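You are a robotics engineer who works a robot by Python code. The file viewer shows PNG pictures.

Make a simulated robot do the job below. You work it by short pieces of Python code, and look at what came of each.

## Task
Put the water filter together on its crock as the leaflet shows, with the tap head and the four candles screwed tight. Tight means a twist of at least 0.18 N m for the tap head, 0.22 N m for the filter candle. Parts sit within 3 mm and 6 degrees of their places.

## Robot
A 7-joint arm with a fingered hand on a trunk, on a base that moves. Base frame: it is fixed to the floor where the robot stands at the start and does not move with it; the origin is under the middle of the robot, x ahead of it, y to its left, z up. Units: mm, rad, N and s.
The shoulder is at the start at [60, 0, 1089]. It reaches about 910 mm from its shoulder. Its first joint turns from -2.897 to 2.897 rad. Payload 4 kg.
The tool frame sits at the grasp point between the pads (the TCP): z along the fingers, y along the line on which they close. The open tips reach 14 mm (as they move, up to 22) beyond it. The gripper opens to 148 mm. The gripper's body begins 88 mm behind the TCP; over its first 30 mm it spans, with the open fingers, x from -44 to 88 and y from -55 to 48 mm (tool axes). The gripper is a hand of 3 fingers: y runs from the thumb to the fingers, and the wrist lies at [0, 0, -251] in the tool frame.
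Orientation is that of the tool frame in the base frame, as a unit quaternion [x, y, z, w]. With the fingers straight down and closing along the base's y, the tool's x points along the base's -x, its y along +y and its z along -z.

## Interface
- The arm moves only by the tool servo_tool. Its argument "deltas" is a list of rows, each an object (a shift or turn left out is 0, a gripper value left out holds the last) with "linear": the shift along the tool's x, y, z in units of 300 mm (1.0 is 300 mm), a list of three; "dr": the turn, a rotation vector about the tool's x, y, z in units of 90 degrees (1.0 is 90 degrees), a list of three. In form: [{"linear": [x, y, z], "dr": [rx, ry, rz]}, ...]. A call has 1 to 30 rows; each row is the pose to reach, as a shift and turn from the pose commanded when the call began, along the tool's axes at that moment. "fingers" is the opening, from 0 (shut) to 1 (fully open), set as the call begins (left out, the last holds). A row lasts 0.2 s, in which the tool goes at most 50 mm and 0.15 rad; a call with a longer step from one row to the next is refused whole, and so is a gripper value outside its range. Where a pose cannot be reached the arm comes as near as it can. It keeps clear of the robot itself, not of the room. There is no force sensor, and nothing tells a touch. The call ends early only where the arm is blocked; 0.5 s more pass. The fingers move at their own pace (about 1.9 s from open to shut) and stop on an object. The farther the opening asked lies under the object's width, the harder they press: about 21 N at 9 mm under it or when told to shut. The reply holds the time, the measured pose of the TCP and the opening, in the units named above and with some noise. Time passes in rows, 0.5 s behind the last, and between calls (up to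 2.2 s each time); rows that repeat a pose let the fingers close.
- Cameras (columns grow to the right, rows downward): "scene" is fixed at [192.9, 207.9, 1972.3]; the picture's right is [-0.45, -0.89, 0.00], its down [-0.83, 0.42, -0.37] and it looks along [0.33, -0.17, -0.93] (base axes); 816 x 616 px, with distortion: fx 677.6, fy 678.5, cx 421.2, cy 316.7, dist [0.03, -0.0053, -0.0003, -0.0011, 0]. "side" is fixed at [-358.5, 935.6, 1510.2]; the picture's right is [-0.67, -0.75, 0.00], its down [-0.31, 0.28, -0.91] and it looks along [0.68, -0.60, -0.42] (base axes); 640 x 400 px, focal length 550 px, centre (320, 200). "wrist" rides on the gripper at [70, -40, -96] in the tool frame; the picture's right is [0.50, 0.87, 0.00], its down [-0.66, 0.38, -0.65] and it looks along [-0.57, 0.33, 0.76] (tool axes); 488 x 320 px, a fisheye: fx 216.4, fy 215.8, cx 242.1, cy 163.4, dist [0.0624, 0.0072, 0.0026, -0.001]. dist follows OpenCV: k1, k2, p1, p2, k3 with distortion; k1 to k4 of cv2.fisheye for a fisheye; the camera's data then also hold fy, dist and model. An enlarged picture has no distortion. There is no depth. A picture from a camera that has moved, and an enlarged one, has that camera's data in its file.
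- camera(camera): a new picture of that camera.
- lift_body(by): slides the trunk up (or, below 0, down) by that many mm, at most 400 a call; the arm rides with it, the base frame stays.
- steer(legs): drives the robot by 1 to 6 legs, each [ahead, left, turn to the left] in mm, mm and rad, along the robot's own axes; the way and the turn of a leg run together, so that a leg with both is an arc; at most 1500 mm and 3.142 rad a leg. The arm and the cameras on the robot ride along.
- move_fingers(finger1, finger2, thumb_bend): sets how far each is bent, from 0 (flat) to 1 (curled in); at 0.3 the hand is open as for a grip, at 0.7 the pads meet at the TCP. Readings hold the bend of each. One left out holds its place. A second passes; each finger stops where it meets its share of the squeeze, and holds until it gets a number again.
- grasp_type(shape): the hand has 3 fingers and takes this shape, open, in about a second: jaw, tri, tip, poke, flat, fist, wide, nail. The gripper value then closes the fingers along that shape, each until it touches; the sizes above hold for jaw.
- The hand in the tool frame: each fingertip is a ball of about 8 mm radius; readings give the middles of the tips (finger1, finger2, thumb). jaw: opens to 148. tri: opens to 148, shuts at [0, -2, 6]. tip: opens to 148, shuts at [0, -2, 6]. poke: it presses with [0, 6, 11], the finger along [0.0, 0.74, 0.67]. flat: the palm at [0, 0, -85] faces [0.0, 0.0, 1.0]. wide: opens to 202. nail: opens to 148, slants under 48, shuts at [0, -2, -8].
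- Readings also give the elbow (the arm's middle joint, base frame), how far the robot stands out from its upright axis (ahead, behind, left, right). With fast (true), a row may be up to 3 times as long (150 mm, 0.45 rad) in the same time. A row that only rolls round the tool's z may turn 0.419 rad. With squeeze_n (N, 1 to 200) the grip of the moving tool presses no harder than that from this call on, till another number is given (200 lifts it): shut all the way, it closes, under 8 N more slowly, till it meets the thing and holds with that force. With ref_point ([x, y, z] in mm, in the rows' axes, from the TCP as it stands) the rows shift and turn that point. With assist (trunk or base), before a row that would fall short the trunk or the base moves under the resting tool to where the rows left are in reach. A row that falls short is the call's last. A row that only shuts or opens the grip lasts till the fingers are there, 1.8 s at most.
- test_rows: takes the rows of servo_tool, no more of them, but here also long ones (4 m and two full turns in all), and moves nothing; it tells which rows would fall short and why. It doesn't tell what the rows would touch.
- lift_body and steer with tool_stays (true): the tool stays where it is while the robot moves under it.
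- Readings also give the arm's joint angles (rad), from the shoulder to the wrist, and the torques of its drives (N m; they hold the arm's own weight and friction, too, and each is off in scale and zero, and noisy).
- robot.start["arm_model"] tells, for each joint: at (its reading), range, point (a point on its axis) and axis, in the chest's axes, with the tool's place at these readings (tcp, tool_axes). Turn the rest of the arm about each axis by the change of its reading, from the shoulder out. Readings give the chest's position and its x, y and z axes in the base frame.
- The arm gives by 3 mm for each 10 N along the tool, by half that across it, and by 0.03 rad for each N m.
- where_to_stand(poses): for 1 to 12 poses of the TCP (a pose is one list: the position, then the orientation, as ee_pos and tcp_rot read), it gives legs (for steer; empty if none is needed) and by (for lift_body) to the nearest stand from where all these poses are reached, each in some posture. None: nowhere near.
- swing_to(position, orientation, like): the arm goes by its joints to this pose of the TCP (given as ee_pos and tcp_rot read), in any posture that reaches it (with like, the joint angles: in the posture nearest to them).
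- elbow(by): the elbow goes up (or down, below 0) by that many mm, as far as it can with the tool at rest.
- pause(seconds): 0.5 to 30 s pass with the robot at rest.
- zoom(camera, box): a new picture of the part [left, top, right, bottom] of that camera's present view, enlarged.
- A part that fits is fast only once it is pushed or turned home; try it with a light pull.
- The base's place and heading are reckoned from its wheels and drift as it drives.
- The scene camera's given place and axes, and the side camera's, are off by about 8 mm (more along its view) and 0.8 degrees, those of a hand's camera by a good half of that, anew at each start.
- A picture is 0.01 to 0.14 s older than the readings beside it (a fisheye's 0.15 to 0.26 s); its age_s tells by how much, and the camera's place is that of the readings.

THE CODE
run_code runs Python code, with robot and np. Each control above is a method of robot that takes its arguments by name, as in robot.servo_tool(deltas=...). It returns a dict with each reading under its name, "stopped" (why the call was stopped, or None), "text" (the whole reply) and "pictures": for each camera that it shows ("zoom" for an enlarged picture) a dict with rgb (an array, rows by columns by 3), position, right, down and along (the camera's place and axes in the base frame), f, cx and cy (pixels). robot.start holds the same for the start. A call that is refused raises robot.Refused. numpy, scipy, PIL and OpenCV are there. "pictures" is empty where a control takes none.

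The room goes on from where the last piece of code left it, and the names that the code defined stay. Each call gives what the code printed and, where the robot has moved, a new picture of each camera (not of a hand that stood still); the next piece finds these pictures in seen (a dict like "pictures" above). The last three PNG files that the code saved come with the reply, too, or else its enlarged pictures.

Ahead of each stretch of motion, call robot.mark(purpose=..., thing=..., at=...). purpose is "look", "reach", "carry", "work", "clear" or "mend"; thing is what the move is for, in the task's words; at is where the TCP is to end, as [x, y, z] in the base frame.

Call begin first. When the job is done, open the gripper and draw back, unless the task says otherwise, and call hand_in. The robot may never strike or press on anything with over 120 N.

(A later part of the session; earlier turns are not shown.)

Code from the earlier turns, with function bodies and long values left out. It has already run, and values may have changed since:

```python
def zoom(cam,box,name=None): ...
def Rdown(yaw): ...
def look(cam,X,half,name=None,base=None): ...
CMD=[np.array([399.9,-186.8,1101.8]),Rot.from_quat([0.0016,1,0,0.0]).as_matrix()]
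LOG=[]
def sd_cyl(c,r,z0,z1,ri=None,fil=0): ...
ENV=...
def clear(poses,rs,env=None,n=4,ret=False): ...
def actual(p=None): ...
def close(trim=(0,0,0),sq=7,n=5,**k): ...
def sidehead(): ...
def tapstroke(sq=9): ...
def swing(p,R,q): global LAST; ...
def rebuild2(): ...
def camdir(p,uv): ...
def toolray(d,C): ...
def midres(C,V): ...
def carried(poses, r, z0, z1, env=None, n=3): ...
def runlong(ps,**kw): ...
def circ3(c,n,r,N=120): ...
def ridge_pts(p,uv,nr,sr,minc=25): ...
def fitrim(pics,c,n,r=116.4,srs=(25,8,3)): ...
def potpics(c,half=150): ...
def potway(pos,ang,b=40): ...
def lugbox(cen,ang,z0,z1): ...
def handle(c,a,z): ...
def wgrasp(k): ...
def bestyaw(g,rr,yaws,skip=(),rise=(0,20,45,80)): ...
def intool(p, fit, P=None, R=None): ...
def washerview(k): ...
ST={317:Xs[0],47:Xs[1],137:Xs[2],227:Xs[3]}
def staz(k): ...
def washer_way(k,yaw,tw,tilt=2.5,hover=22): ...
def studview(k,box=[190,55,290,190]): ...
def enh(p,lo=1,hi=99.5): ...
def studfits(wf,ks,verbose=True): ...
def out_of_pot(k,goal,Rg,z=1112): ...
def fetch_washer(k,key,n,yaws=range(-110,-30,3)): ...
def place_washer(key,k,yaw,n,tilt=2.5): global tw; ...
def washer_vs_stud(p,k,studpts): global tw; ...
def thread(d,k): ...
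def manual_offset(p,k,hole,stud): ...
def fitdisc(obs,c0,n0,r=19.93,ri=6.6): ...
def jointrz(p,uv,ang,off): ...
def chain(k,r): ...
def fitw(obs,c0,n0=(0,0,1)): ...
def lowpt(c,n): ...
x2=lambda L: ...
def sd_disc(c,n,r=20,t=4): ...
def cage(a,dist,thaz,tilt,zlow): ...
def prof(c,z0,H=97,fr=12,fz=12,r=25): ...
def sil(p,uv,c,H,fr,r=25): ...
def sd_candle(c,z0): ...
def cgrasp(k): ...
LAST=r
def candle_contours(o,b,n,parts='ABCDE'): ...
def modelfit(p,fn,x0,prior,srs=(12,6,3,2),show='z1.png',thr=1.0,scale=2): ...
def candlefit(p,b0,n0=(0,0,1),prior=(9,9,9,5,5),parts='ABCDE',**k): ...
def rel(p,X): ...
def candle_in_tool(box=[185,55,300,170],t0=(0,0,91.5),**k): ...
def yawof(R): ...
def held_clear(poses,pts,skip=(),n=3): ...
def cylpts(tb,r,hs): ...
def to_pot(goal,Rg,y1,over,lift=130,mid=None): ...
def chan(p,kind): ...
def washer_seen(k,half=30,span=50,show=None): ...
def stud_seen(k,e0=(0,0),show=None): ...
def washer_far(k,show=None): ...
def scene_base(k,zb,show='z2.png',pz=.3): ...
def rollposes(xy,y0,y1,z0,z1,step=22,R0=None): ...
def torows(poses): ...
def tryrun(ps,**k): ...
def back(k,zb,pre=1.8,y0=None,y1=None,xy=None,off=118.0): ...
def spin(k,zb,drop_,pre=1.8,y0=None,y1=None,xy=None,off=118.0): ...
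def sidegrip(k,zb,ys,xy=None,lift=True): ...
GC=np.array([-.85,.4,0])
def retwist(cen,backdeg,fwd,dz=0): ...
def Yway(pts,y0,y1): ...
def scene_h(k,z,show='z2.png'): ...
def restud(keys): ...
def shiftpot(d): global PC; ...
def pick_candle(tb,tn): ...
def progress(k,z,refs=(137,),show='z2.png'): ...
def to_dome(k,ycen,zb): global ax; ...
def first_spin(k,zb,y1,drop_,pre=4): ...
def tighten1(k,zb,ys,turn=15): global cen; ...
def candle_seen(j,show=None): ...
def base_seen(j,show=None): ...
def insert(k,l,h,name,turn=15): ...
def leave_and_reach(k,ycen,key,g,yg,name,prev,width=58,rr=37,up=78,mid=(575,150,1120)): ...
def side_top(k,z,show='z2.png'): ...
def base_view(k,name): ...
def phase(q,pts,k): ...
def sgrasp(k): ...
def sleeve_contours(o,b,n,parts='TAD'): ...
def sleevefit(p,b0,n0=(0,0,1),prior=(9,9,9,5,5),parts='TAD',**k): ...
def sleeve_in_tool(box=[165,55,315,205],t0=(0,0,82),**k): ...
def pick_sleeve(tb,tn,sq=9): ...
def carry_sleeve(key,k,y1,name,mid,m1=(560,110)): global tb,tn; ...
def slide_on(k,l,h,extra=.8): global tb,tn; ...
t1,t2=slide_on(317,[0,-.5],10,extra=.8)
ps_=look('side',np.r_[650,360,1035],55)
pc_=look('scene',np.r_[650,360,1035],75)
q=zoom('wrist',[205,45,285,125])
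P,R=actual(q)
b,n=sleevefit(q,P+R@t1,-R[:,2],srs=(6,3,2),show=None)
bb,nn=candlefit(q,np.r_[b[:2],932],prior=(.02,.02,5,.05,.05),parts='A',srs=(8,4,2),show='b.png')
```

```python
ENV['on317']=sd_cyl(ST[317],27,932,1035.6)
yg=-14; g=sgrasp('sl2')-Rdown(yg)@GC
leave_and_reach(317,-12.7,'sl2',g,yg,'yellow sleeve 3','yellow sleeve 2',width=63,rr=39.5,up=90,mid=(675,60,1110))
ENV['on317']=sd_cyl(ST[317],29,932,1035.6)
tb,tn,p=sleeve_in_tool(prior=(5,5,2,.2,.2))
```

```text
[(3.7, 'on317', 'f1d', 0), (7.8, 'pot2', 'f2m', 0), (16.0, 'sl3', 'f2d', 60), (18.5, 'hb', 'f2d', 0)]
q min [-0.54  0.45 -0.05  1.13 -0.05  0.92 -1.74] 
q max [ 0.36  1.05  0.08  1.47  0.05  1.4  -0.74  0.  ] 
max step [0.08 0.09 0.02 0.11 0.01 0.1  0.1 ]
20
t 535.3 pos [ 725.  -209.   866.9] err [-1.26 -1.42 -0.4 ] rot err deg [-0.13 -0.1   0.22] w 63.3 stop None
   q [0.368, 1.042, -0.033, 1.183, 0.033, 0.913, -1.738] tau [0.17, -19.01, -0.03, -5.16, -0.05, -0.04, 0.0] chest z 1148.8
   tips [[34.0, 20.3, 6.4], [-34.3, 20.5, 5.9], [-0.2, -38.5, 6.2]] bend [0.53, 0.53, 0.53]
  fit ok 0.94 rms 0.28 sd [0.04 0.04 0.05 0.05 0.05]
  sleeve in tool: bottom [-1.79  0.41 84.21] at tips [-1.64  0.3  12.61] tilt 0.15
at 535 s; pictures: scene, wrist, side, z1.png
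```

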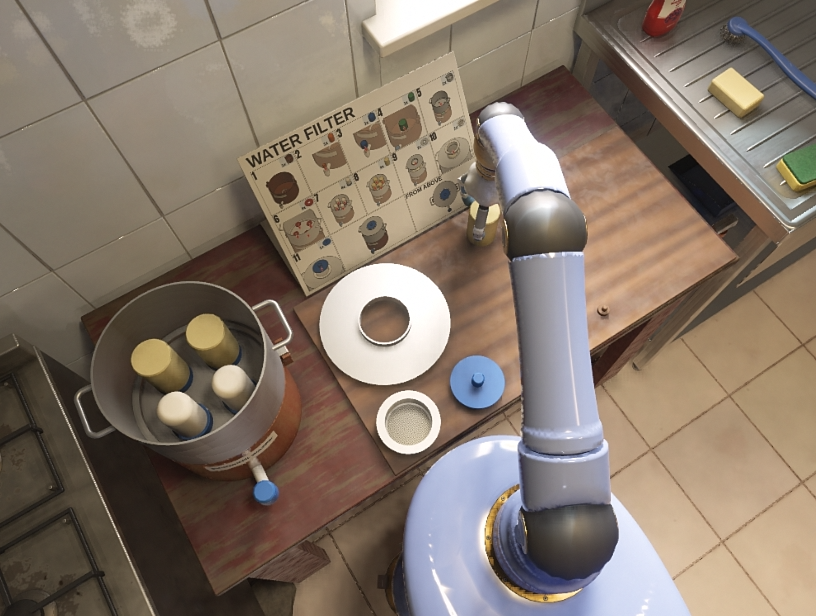

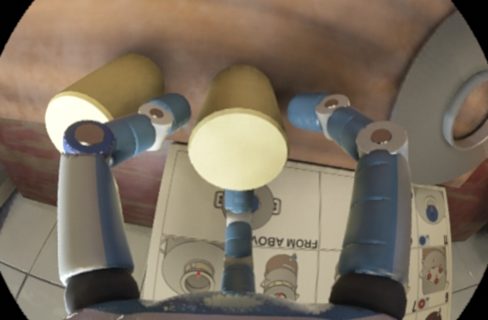

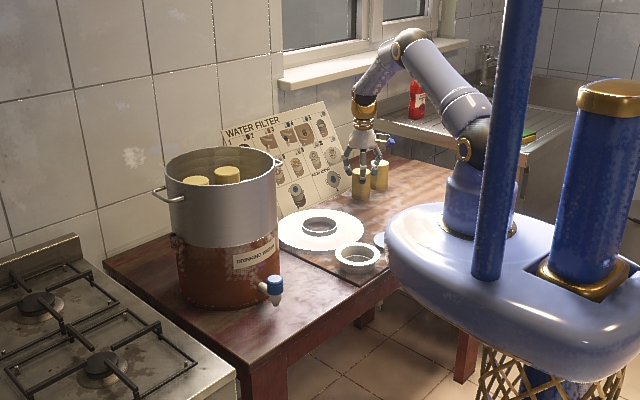

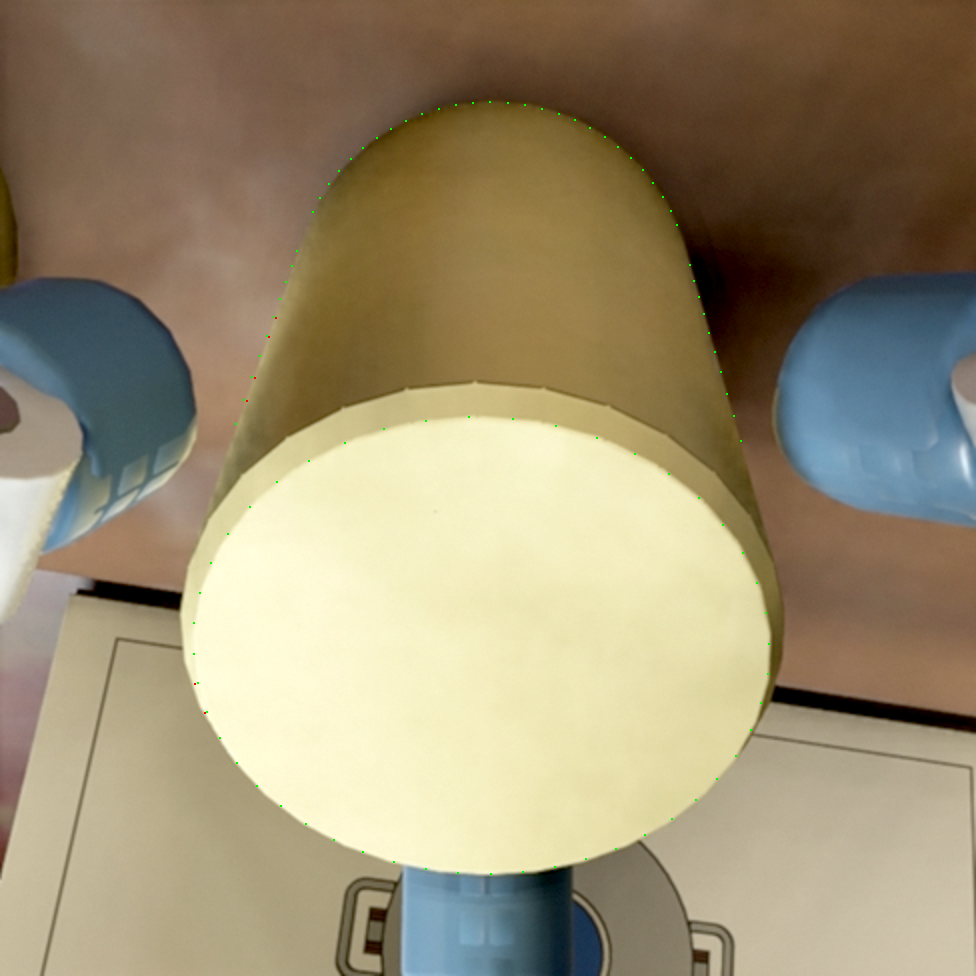

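```python
tb,tn,p=pick_sleeve(tb,tn)
assert 51<LAST['width']<56
p=carry_sleeve('sl2',137,47.3,'yellow sleeve 3',(572,372),m1=(640,90))
```

```text
width 53.8
  fit ok 0.86 rms 0.31 sd [0.04 0.04 0.05 0.04 0.06]
  sleeve in tool: bottom [ 0.04 -0.17 81.17] at tips [ 1.13 -1.07  9.58] tilt 1.14
[(18.5, 'sl3', 'f2d', 0), (39.4, 'pot2', 'f1d', 60), (56.1, 'leaflet', 'f1d', 0)]
[(16.0, 'on137', 57), (21.5, 'pot2', 45), (24.8, 'on47', 57), (34.4, 'on227', 57)]
24
q min [-0.56  0.33 -0.04  1.14 -0.22  0.94 -1.75] 
q max [ 0.37  1.03  0.38  1.49  0.04  1.48 -1.48  0.  ] 
max step [0.08 0.09 0.04 0.09 0.03 0.07 0.04]
t 542.1 pos [ 566.9  395.7 1125.1] err [ 0.52 -0.45  1.93] rot err deg [ 0.06  0.15 -0.01] w 53.5 stop None
   q [-0.552, 0.62, 0.391, 1.192, -0.227, 1.372, -1.478] tau [-0.36, -14.76, 1.68, -5.75, -0.1, -0.03, 0.02] chest z 1149.1
   tips [[29.8, 16.9, 6.1], [-27.8, 15.5, 6.5], [-0.3, -35.2, 5.3]] bend [0.56, 0.57, 0.55]
  fit ok 0.90 rms 0.35 sd [0.05 0.03 0.05 0.07 0.05]
  sleeve in tool: bottom [ 0.55 -0.62 81.46] at tips [ 0.77 -1.09  9.86] tilt 0.41
sleeve bottom - candle top [ 0.58 -0.59 10.24] axis [ 0.   -0.01  1.  ] TCP-CMD [ 0.7  -0.04  0.54]
at 542 s; pictures: scene, wrist, side, z1.png
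```

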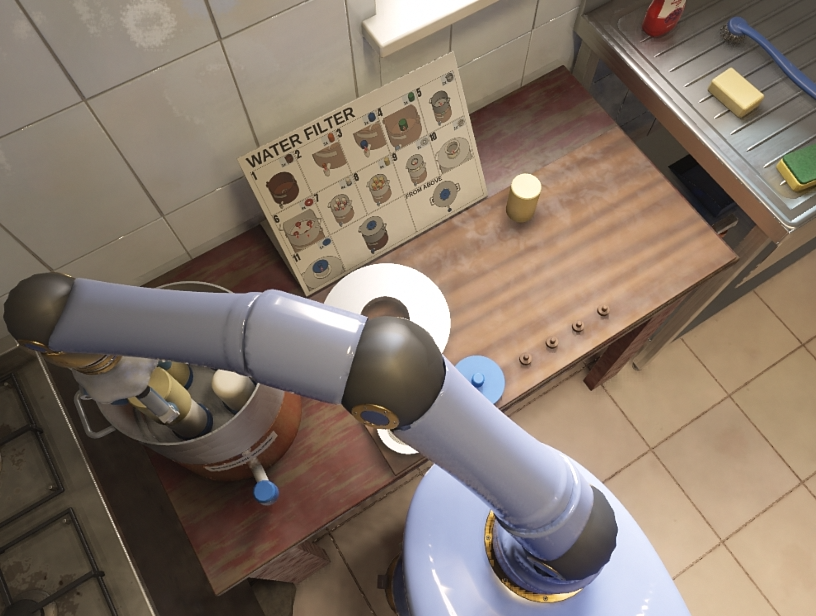

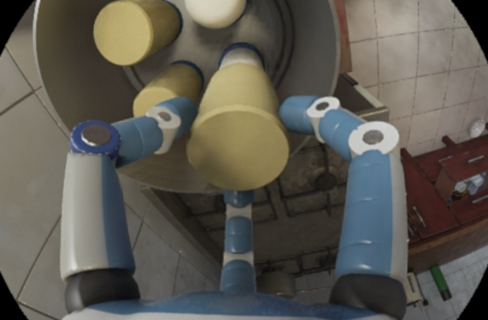

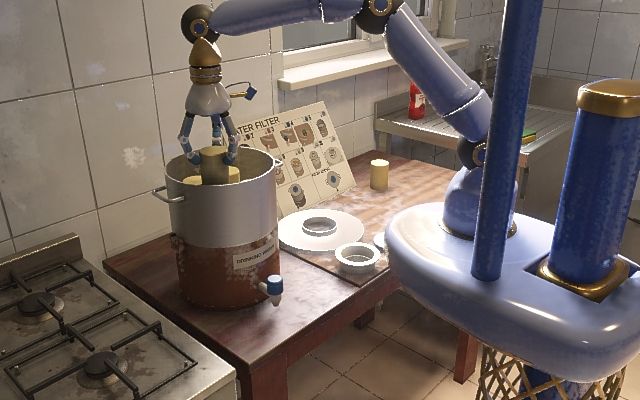

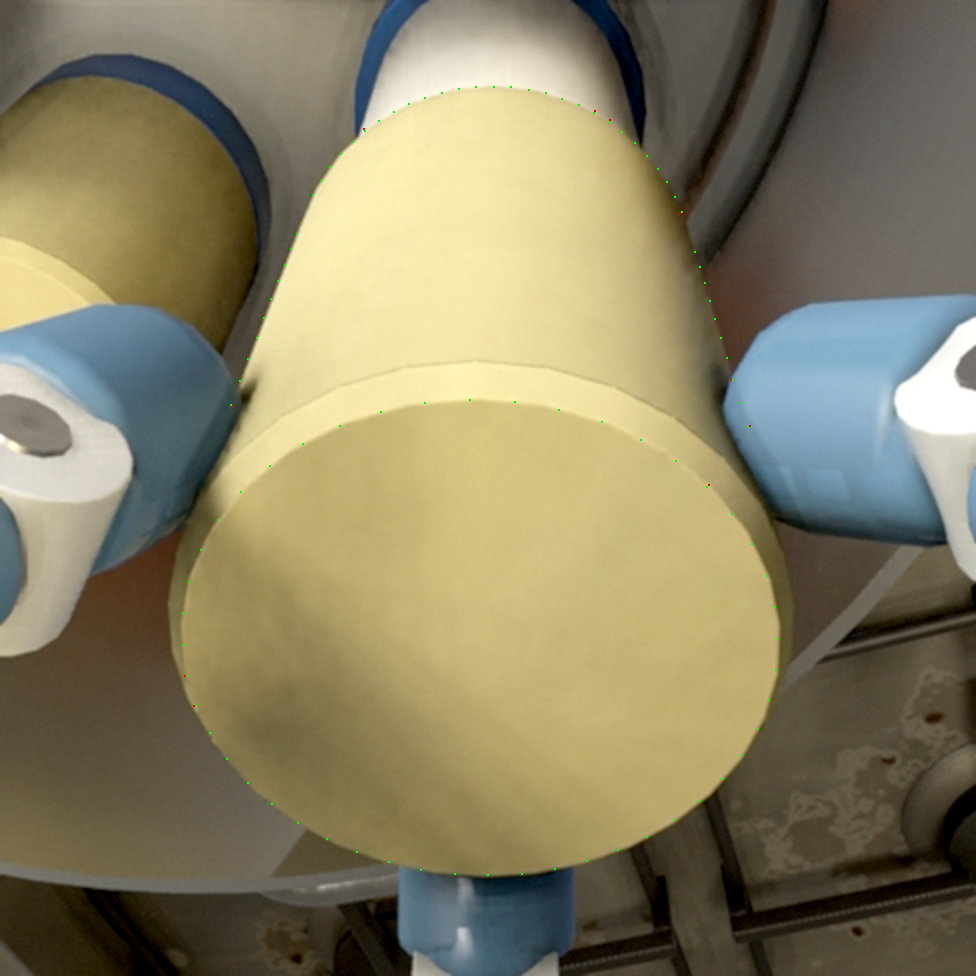

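```python
bb=base_seen(137,show='b.png')
```

```text
fit ok 0.97 rms 0.39 sd [0.02 0.02 0.02 0.02 0.02]
  base 137 seen off by [ 0.26 -0.56 -0.  ]
at 542 s; pictures: b.png
```

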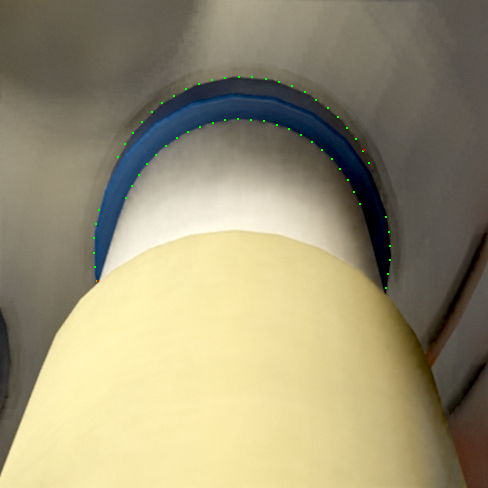

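```python
t1,t2=slide_on(137,[-.3,0],10,extra=.6)
def sleevetop(k,cams=('side','scene')):
    for nm in cams:
        p=look(nm,np.r_[ST[k][:2],1035],45)
        def fn(v): 
            a=np.linspace(0,2*np.pi,60,endpoint=False); return [np.c_[v[0]+26.95*np.cos(a),v[1]+26.95*np.sin(a),v[2]+0*a]]
        x=modelfit(p,fn,[*ST[k][:2],1036],(.02,.02,5) if nm=='side' else (3,3,.02),srs=(8,4,2),show='f%s%d.png'%(nm,k),scale=1)
        print(k,nm,x-[*ST[k][:2],1035.6])
zoom('wrist',[205,45,285,125],'w.png')
```

```text
[(1.5, 'on137', 'f2d', 13), (4.6, 'pot2', 'f0p', 11)]
t 545.3 pos [ 565.   395.6 1031.5] err [-1.08 -0.55  0.93] rot err deg [ 0.2  -0.16 -0.12] w 53.4 stop None
   q [-0.567, 0.681, 0.34, 1.368, -0.232, 1.129, -1.463] tau [0.42, -12.84, 0.69, -3.34, -0.23, 0.52, 0.04] chest z 1148.4
   tips [[29.2, 17.1, 5.0], [-28.8, 15.9, 6.0], [-0.5, -33.6, 5.8]] bend [0.56, 0.57, 0.55]
  fit ok 0.89 rms 0.40 sd [0.05 0.04 0.05 0.09 0.05]
  sleeve in tool: bottom [ 0.37 -0.73 80.94] at tips [ 0.39 -0.85  9.34] tilt 0.09
sleeve bottom [-1.39  0.31  2.43] TCP-CMD [-1.44  0.7   2.8 ]
at 545 s; pictures: scene, wrist, side, z1.png, w.png
```

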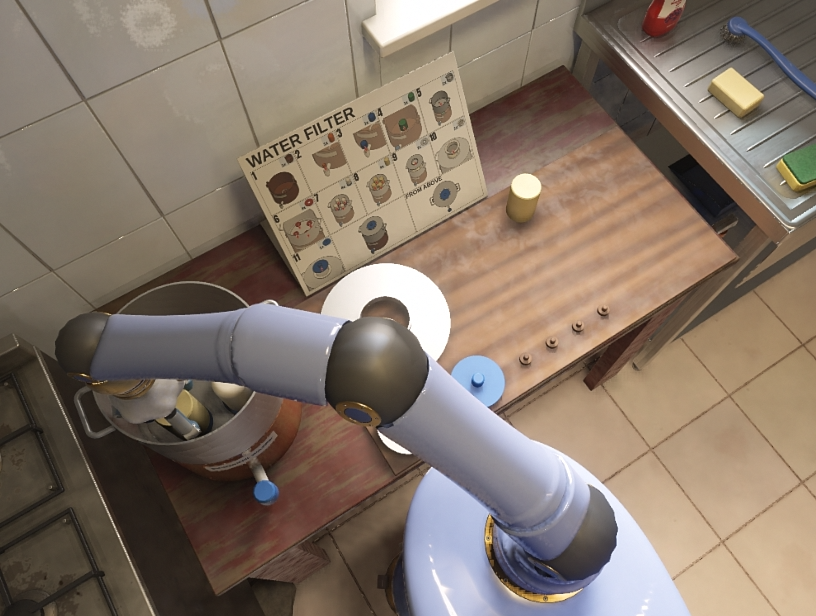

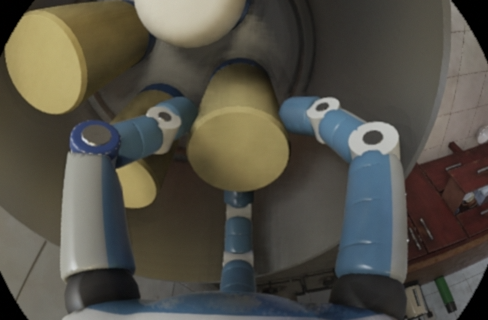

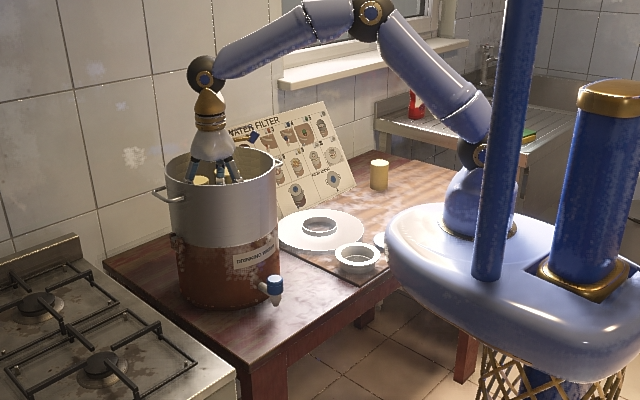

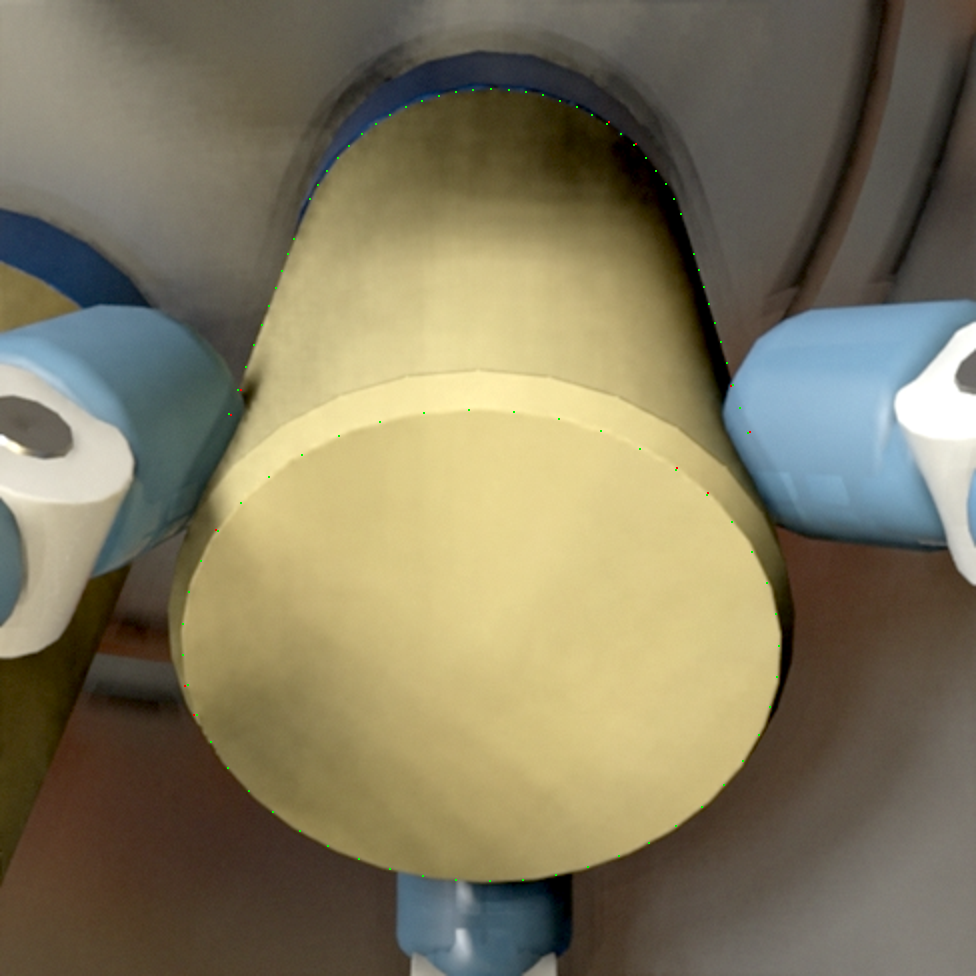

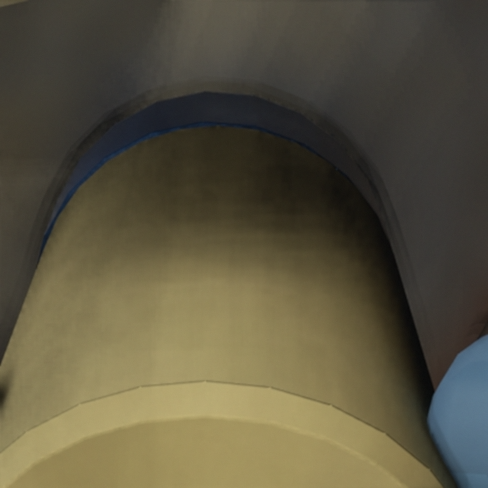

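```python
ENV['on137']=sd_cyl(ST[137],27,932,1035.6)
yg=17.3; g=sgrasp('sl3')-Rdown(yg)@GC
print(clear([(g+[0,0,z],Rdown(yg)) for z in (0,20,45,80)],39.5,env={k:v for k,v in ENV.items() if k not in ('sl3','tray')},ret=True)[:2])
leave_and_reach(137,47.3,'sl3',g,yg,'yellow sleeve 4','yellow sleeve 3',width=63,rr=39.5,up=90,mid=(640,60,1120))
ENV['on137']=sd_cyl(ST[137],29,932,1035.6)
tb,tn,p=sleeve_in_tool(prior=(5,5,2,.2,.2))
```

```text
[(59.7, 'leaflet', 'f1d', 0), (209.0, 'pin4', 'f0d', 0)]
[(4.9, 'on137', 'f1d', 0), (7.5, 'pot2', 'f0m', 0), (13.9, 'ha', 'f1d', 0), (20.9, 'on47', 'f2d', 0)]
q min [-0.57  0.34  0.03  0.73 -0.23  1.12 -2.38] 
q max [ 0.53  1.26  0.35  1.61 -0.03  1.37 -1.46  0.  ] 
max step [0.09 0.14 0.03 0.21 0.03 0.11 0.08]
23
t 551.4 pos [ 739.8 -305.   865.6] err [ 1.63 -1.02 -1.7 ] rot err deg [0.11 0.02 0.19] w 63.7 stop None
   q [0.532, 1.271, 0.044, 0.714, -0.044, 1.159, -2.381] tau [-0.49, -19.68, 0.33, -5.82, -0.05, 0.06, 0.03] chest z 1149.5
   tips [[33.8, 18.6, 5.5], [-34.4, 19.8, 5.8], [0.3, -39.8, 5.0]] bend [0.53, 0.53, 0.53]
  fit ok 0.76 rms 0.44 sd [0.04 0.04 0.06 0.07 0.06]
  sleeve in tool: bottom [-0.3  -0.33 78.02] at tips [ 2.16 -1.55  6.47] tilt 2.2
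at 551 s; pictures: scene, wrist, side, z1.png
```

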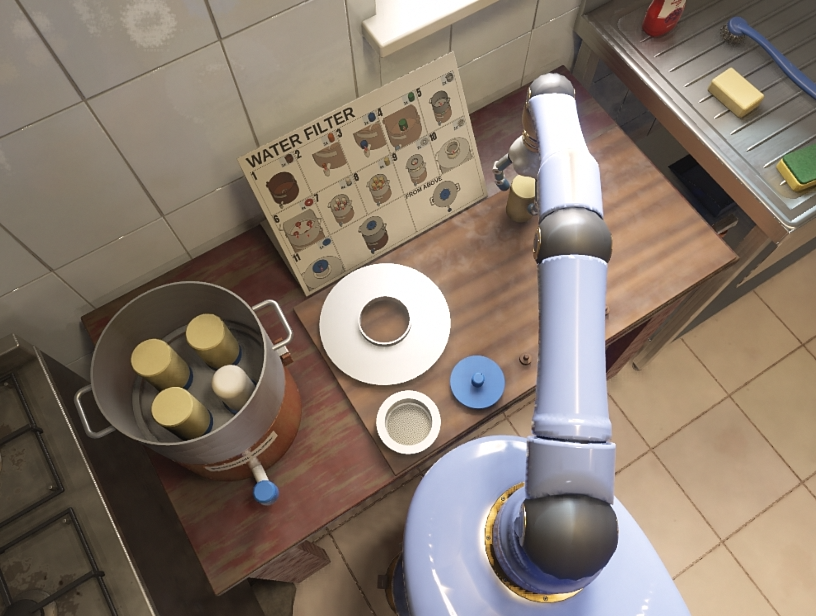

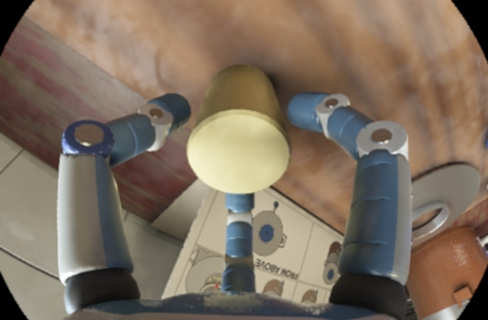

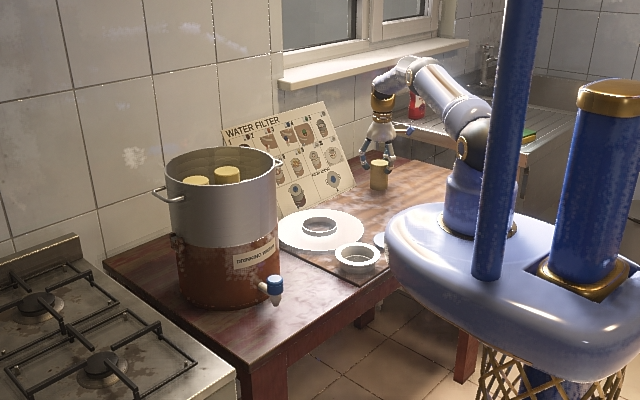

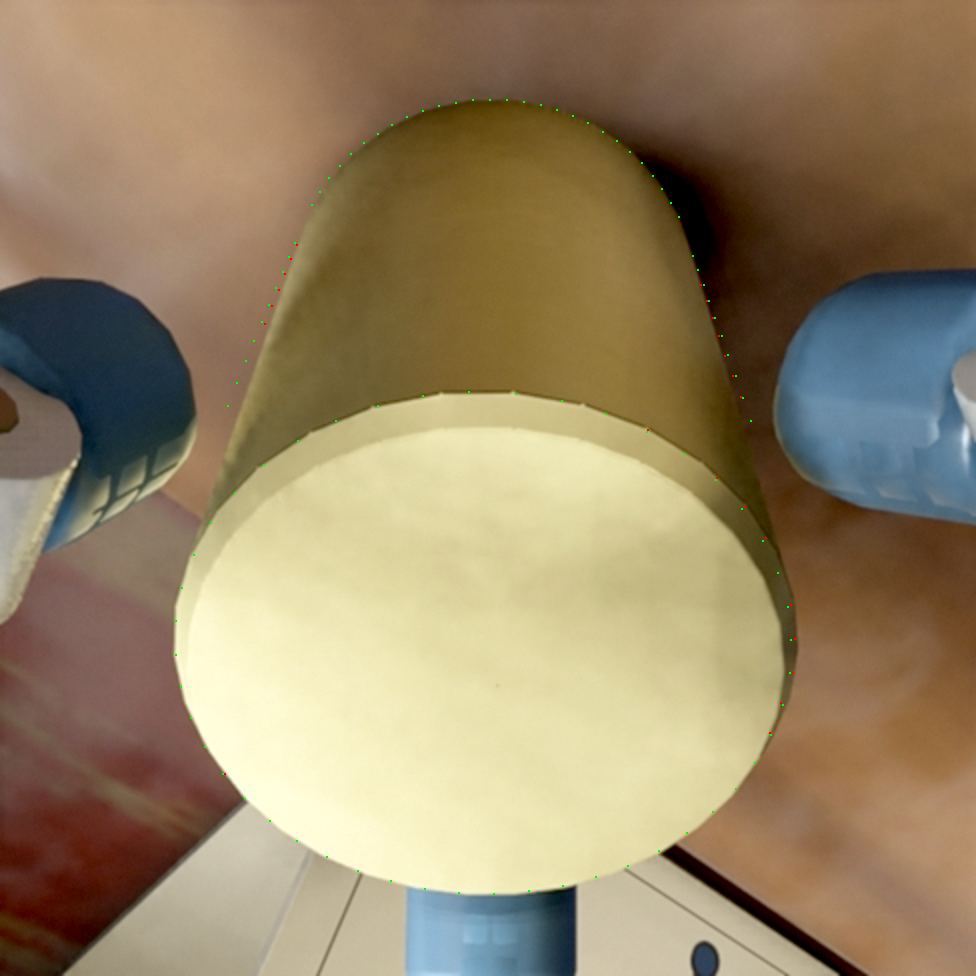

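```python
tb,tn,p=sleeve_in_tool(t0=(-.8,1.2,81),prior=(5,5,2,.2,.2),srs=(5,3,2))
```

```text
fit ok 0.96 rms 0.33 sd [0.03 0.04 0.05 0.05 0.05]
  sleeve in tool: bottom [-0.56 -0.14 80.19] at tips [-0.41 -0.01  8.59] tilt 0.16
at 551 s; pictures: z1.png
```

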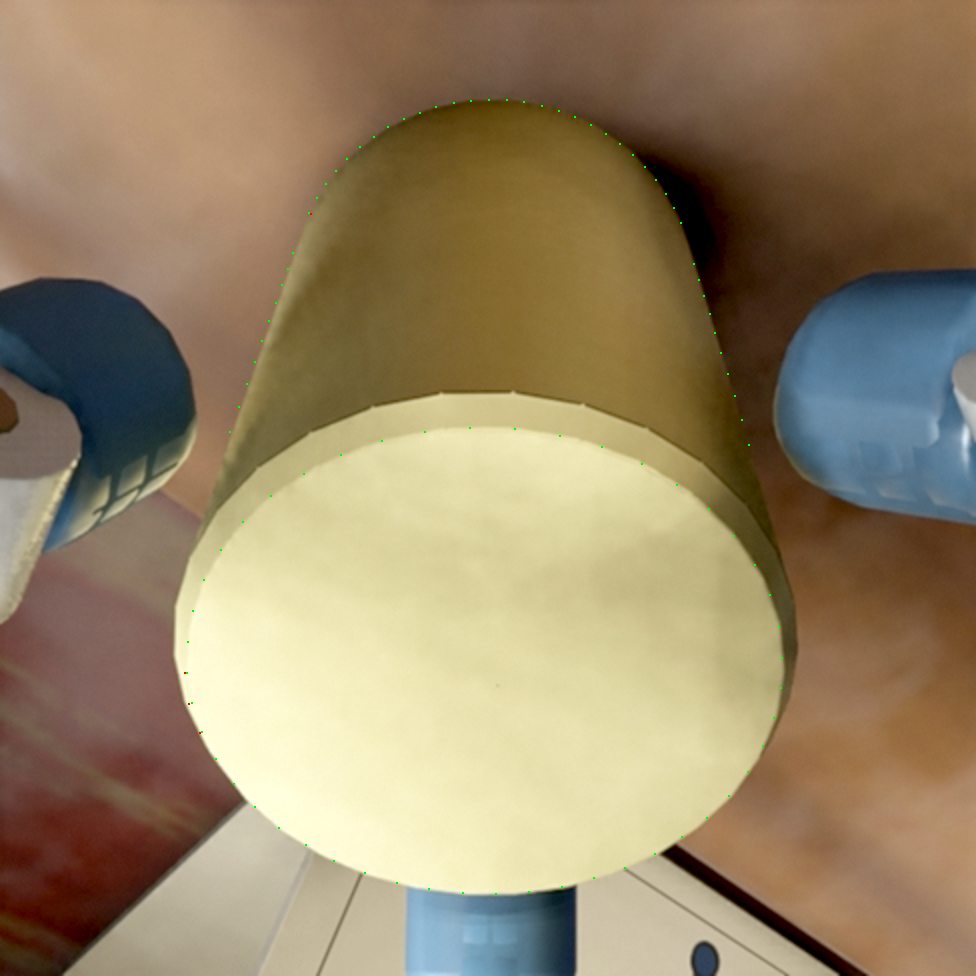

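```python
t=tb+tn*71.6; close(CMD[1]@np.r_[(t-GC)[:2]*.9,0],9,3,quiet=True); print('width',LAST['width'])
tb,tn,p=sleeve_in_tool(t0=tb-[0,0,1],srs=(6,3,2))
assert 51<LAST['width']<56 and tn[2]<-.9995
p=carry_sleeve('sl3',227,17.3,'yellow sleeve 4',(573,296),m1=(640,40))
```

```text
width 54.2
  fit ok 0.92 rms 0.33 sd [0.03 0.04 0.05 0.05 0.05]
  sleeve in tool: bottom [ 0.32 -0.72 79.32] at tips [ 0.72 -1.16  7.73] tilt 0.48
[(38.3, 'pot2', 'f0d', 60), (61.7, 'tray', 'f0d', 0), (63.0, 'leaflet', 'f1d', 0)]
[(16.0, 'on227', 57), (20.1, 'pot2', 53), (24.8, 'on137', 57), (24.8, 'on317', 57)]
24
q min [-0.43  0.28  0.04  0.73 -0.14  1.16 -2.38] 
q max [ 0.54  1.24  0.32  1.52 -0.04  1.38 -1.11  0.  ] 
max step [0.08 0.13 0.03 0.18 0.02 0.06 0.11]
t 558.0 pos [ 569.4  313.5 1120.5] err [-0.4  -1.36 -0.82] rot err deg [0.11 0.02 0.19] w 54.1 stop None
   q [-0.428, 0.443, 0.321, 1.464, -0.141, 1.255, -1.115] tau [0.3, -13.37, 1.13, -5.96, -0.02, 0.0, -0.04] chest z 1149.3
   tips [[29.9, 17.2, 5.0], [-28.8, 17.4, 5.9], [0.1, -33.4, 4.6]] bend [0.56, 0.56, 0.55]
  fit ok 0.91 rms 0.41 sd [0.04 0.04 0.05 0.06 0.07]
  sleeve in tool: bottom [ 0.48 -0.71 79.39] at tips [ 0.25 -0.43  7.79] tilt 0.29
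sleeve bottom - candle top [0.58 0.46 9.61] axis [0. 0. 1.] TCP-CMD [ 0.86  0.38 -0.32]
at 558 s; pictures: scene, wrist, side, z1.png
```

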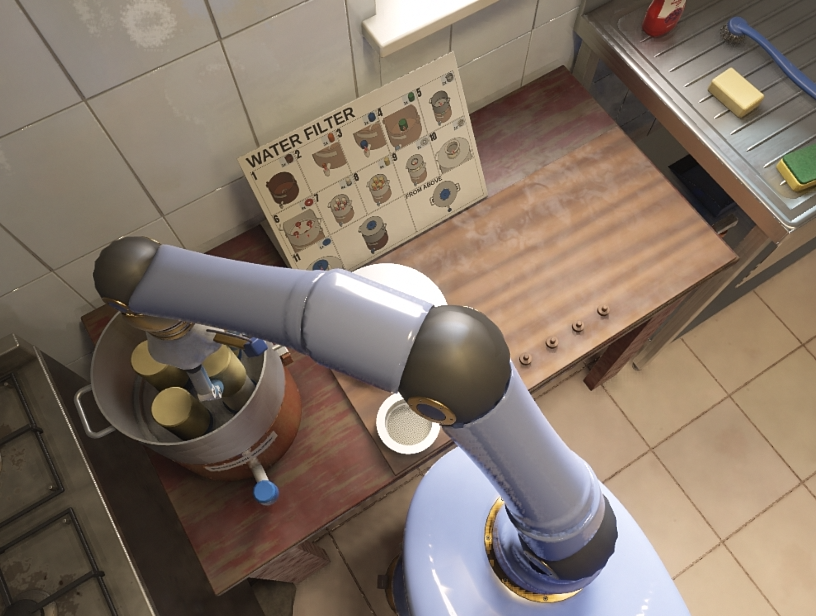

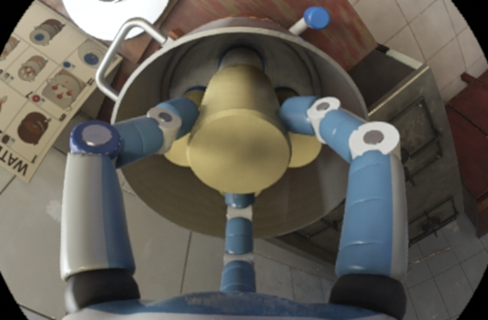

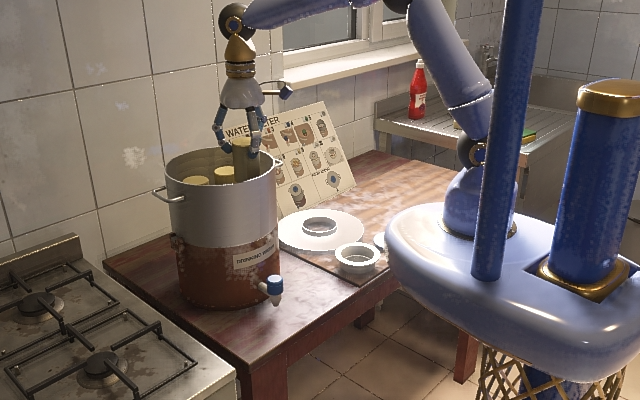

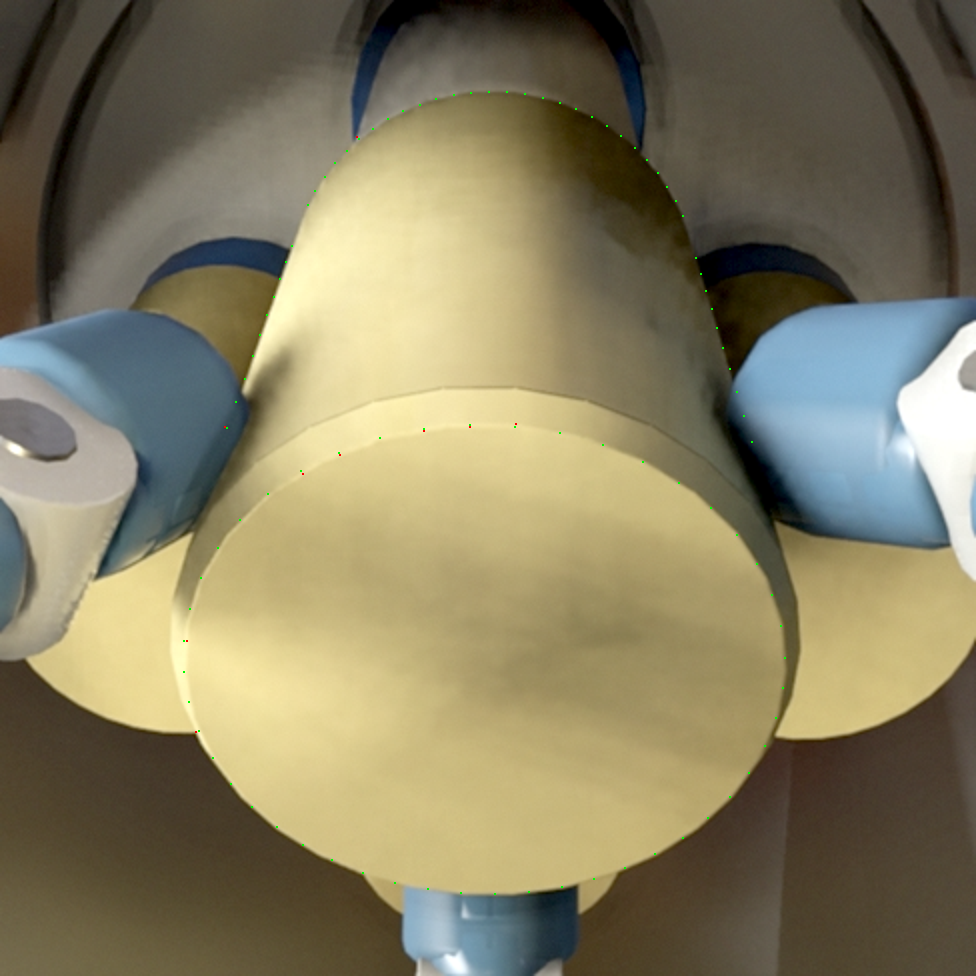

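```python
bb=base_seen(227,show='b.png')
```

```text
fit ok 0.83 rms 0.51 sd [0.02 0.03 0.02 0.02 0.02]
  base 227 seen off by [0.22 0.43 0.  ]
at 558 s; pictures: b.png
```

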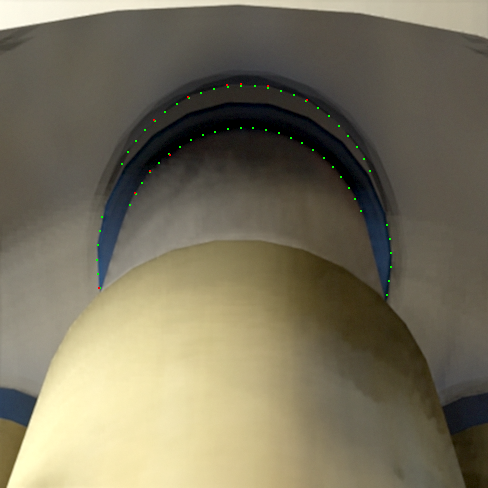

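```python
t1,t2=slide_on(227,[-.3,0],10,extra=.5)
zoom('wrist',[205,45,285,125],'w.png')
```

```text
[(0.9, 'on227', 'f2d', 13), (4.6, 'pot2', 'f2p', 10)]
t 560.8 pos [ 569.4  313.7 1030.9] err [-0.1  -1.16  2.08] rot err deg [0.   0.   0.19] w 54.0 stop None
   q [-0.435, 0.536, 0.305, 1.616, -0.18, 1.018, -1.084] tau [-0.19, -12.23, 1.37, -4.82, 0.08, -0.38, 0.0] chest z 1149.4
   tips [[29.9, 17.2, 5.0], [-28.8, 17.4, 5.9], [0.1, -33.4, 4.6]] bend [0.56, 0.56, 0.55]
  fit ok 0.75 rms 0.43 sd [0.06 0.07 0.05 0.07 0.08]
  sleeve in tool: bottom [ 1.07 -0.89 78.69] at tips [ 0.59 -0.68  7.09] tilt 0.42
sleeve bottom [-1.08  0.07  2.31] TCP-CMD [0.03 0.32 2.17]
at 561 s; pictures: scene, wrist, side, z1.png, w.png
```

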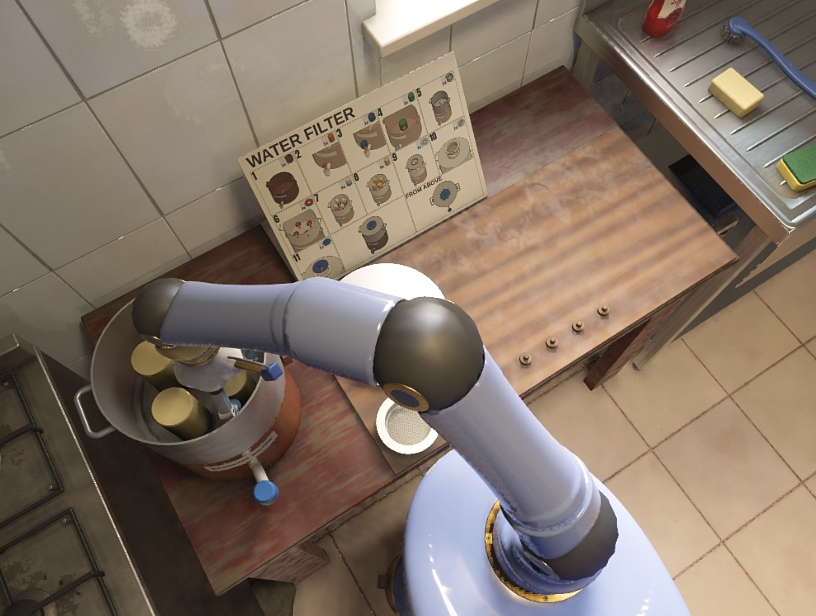

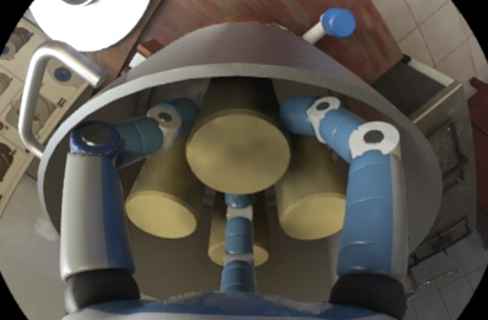

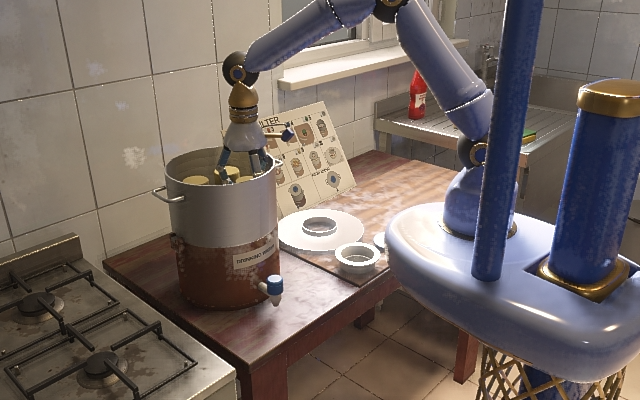

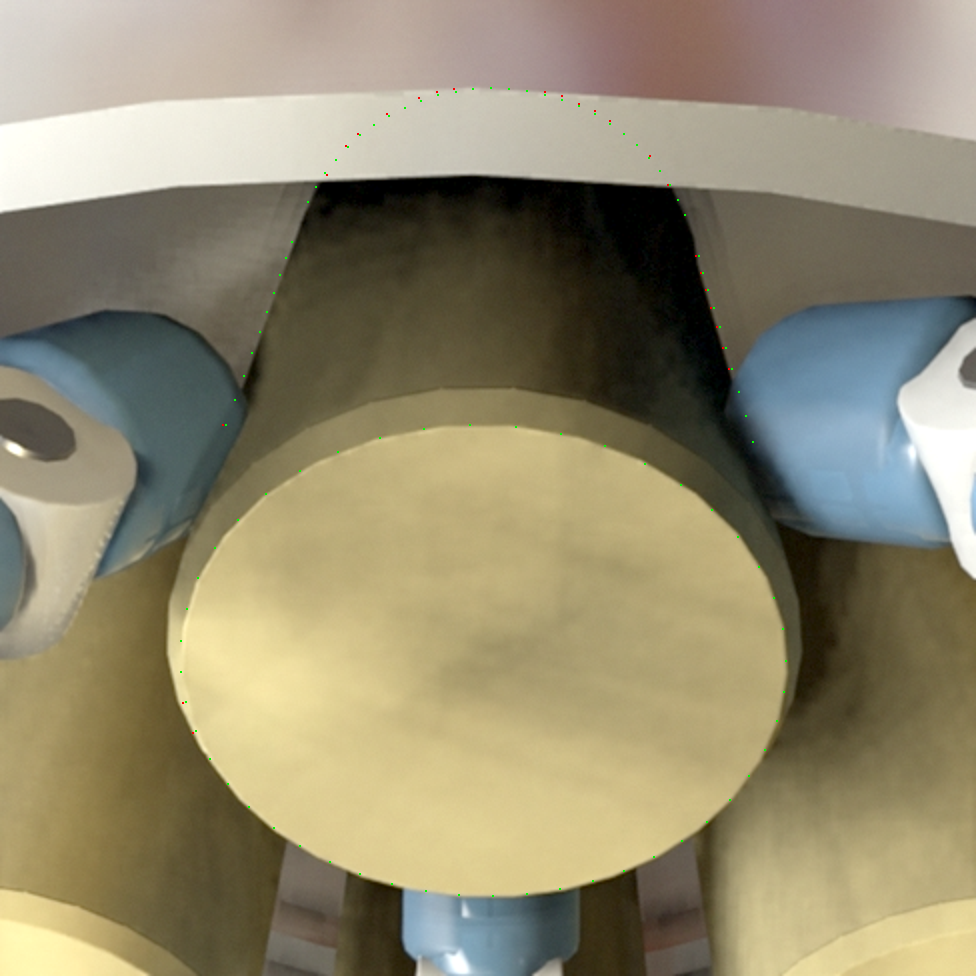

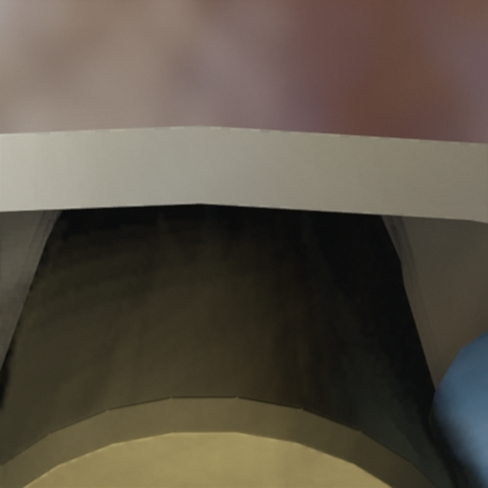

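```python
look('side',np.r_[638.8,44.5,800],95,'s.png'); look('side',np.r_[450,60,800],65,'s2.png'); zoom('scene',[385,125,475,195],'l.png')
```

```text
at 561 s; pictures: s.png, s2.png, l.png
```

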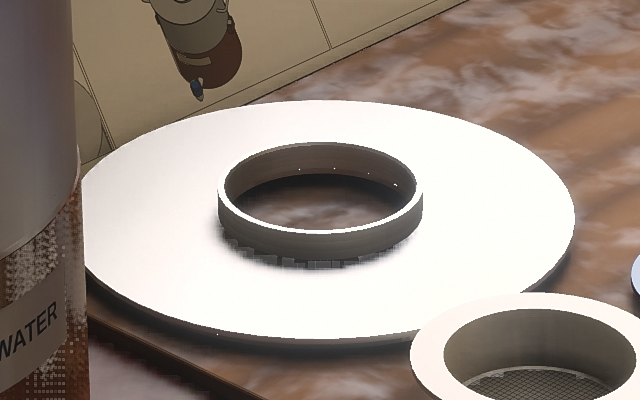

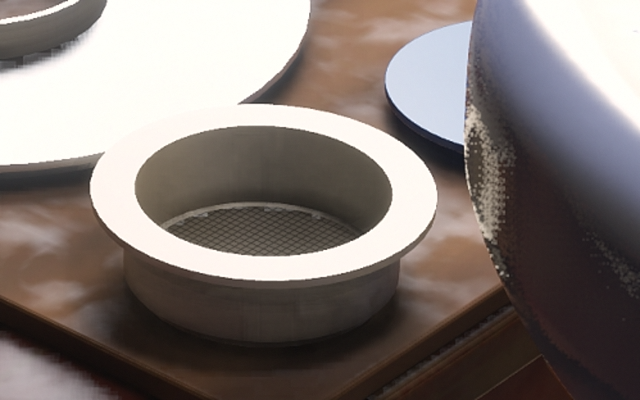

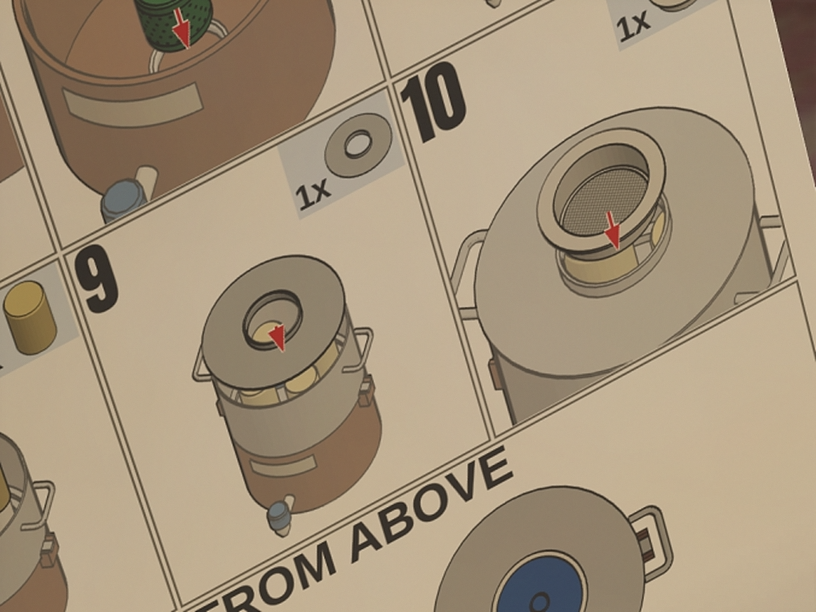

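```python
pl=look('side',np.r_[638.8,44.5,800],85); pl2=look('side',np.r_[638.8,44.5,805],36); 
def cfn(v,r=None,arc=(0,360),n=72):
    a=np.radians(np.linspace(*arc,n,endpoint=False)); r=v[3] if r is None else r
    return np.c_[v[0]+r*np.cos(a),v[1]+r*np.sin(a),v[2]+0*a]
x=modelfit(pl,lambda v:[cfn(v)],[638.8,44.4,795.4,121],(.02,3,3,3),srs=(5,3,2),show='a.png',scale=1); print('lid top',x)
x1=modelfit(pl2,lambda v:[cfn(v,arc=(60,220)),cfn(v,r=v[4])],[638.8,44.4,810,48.5,45.3],(.02,3,3,3,3),srs=(8,4,2),show='b.png',scale=1.5 if False else 2); print('collar',x1)
```

```text
fit ok 0.92 rms 0.31 sd [0.01 0.07 0.04 0.04]
lid top [638.8   44.07 795.22 120.84]
  fit ok 1.00 rms 0.33 sd [0.01 0.02 0.02 0.02 0.02]
collar [638.8   44.37 809.21  48.81  45.66]
at 561 s; pictures: a.png, b.png
```

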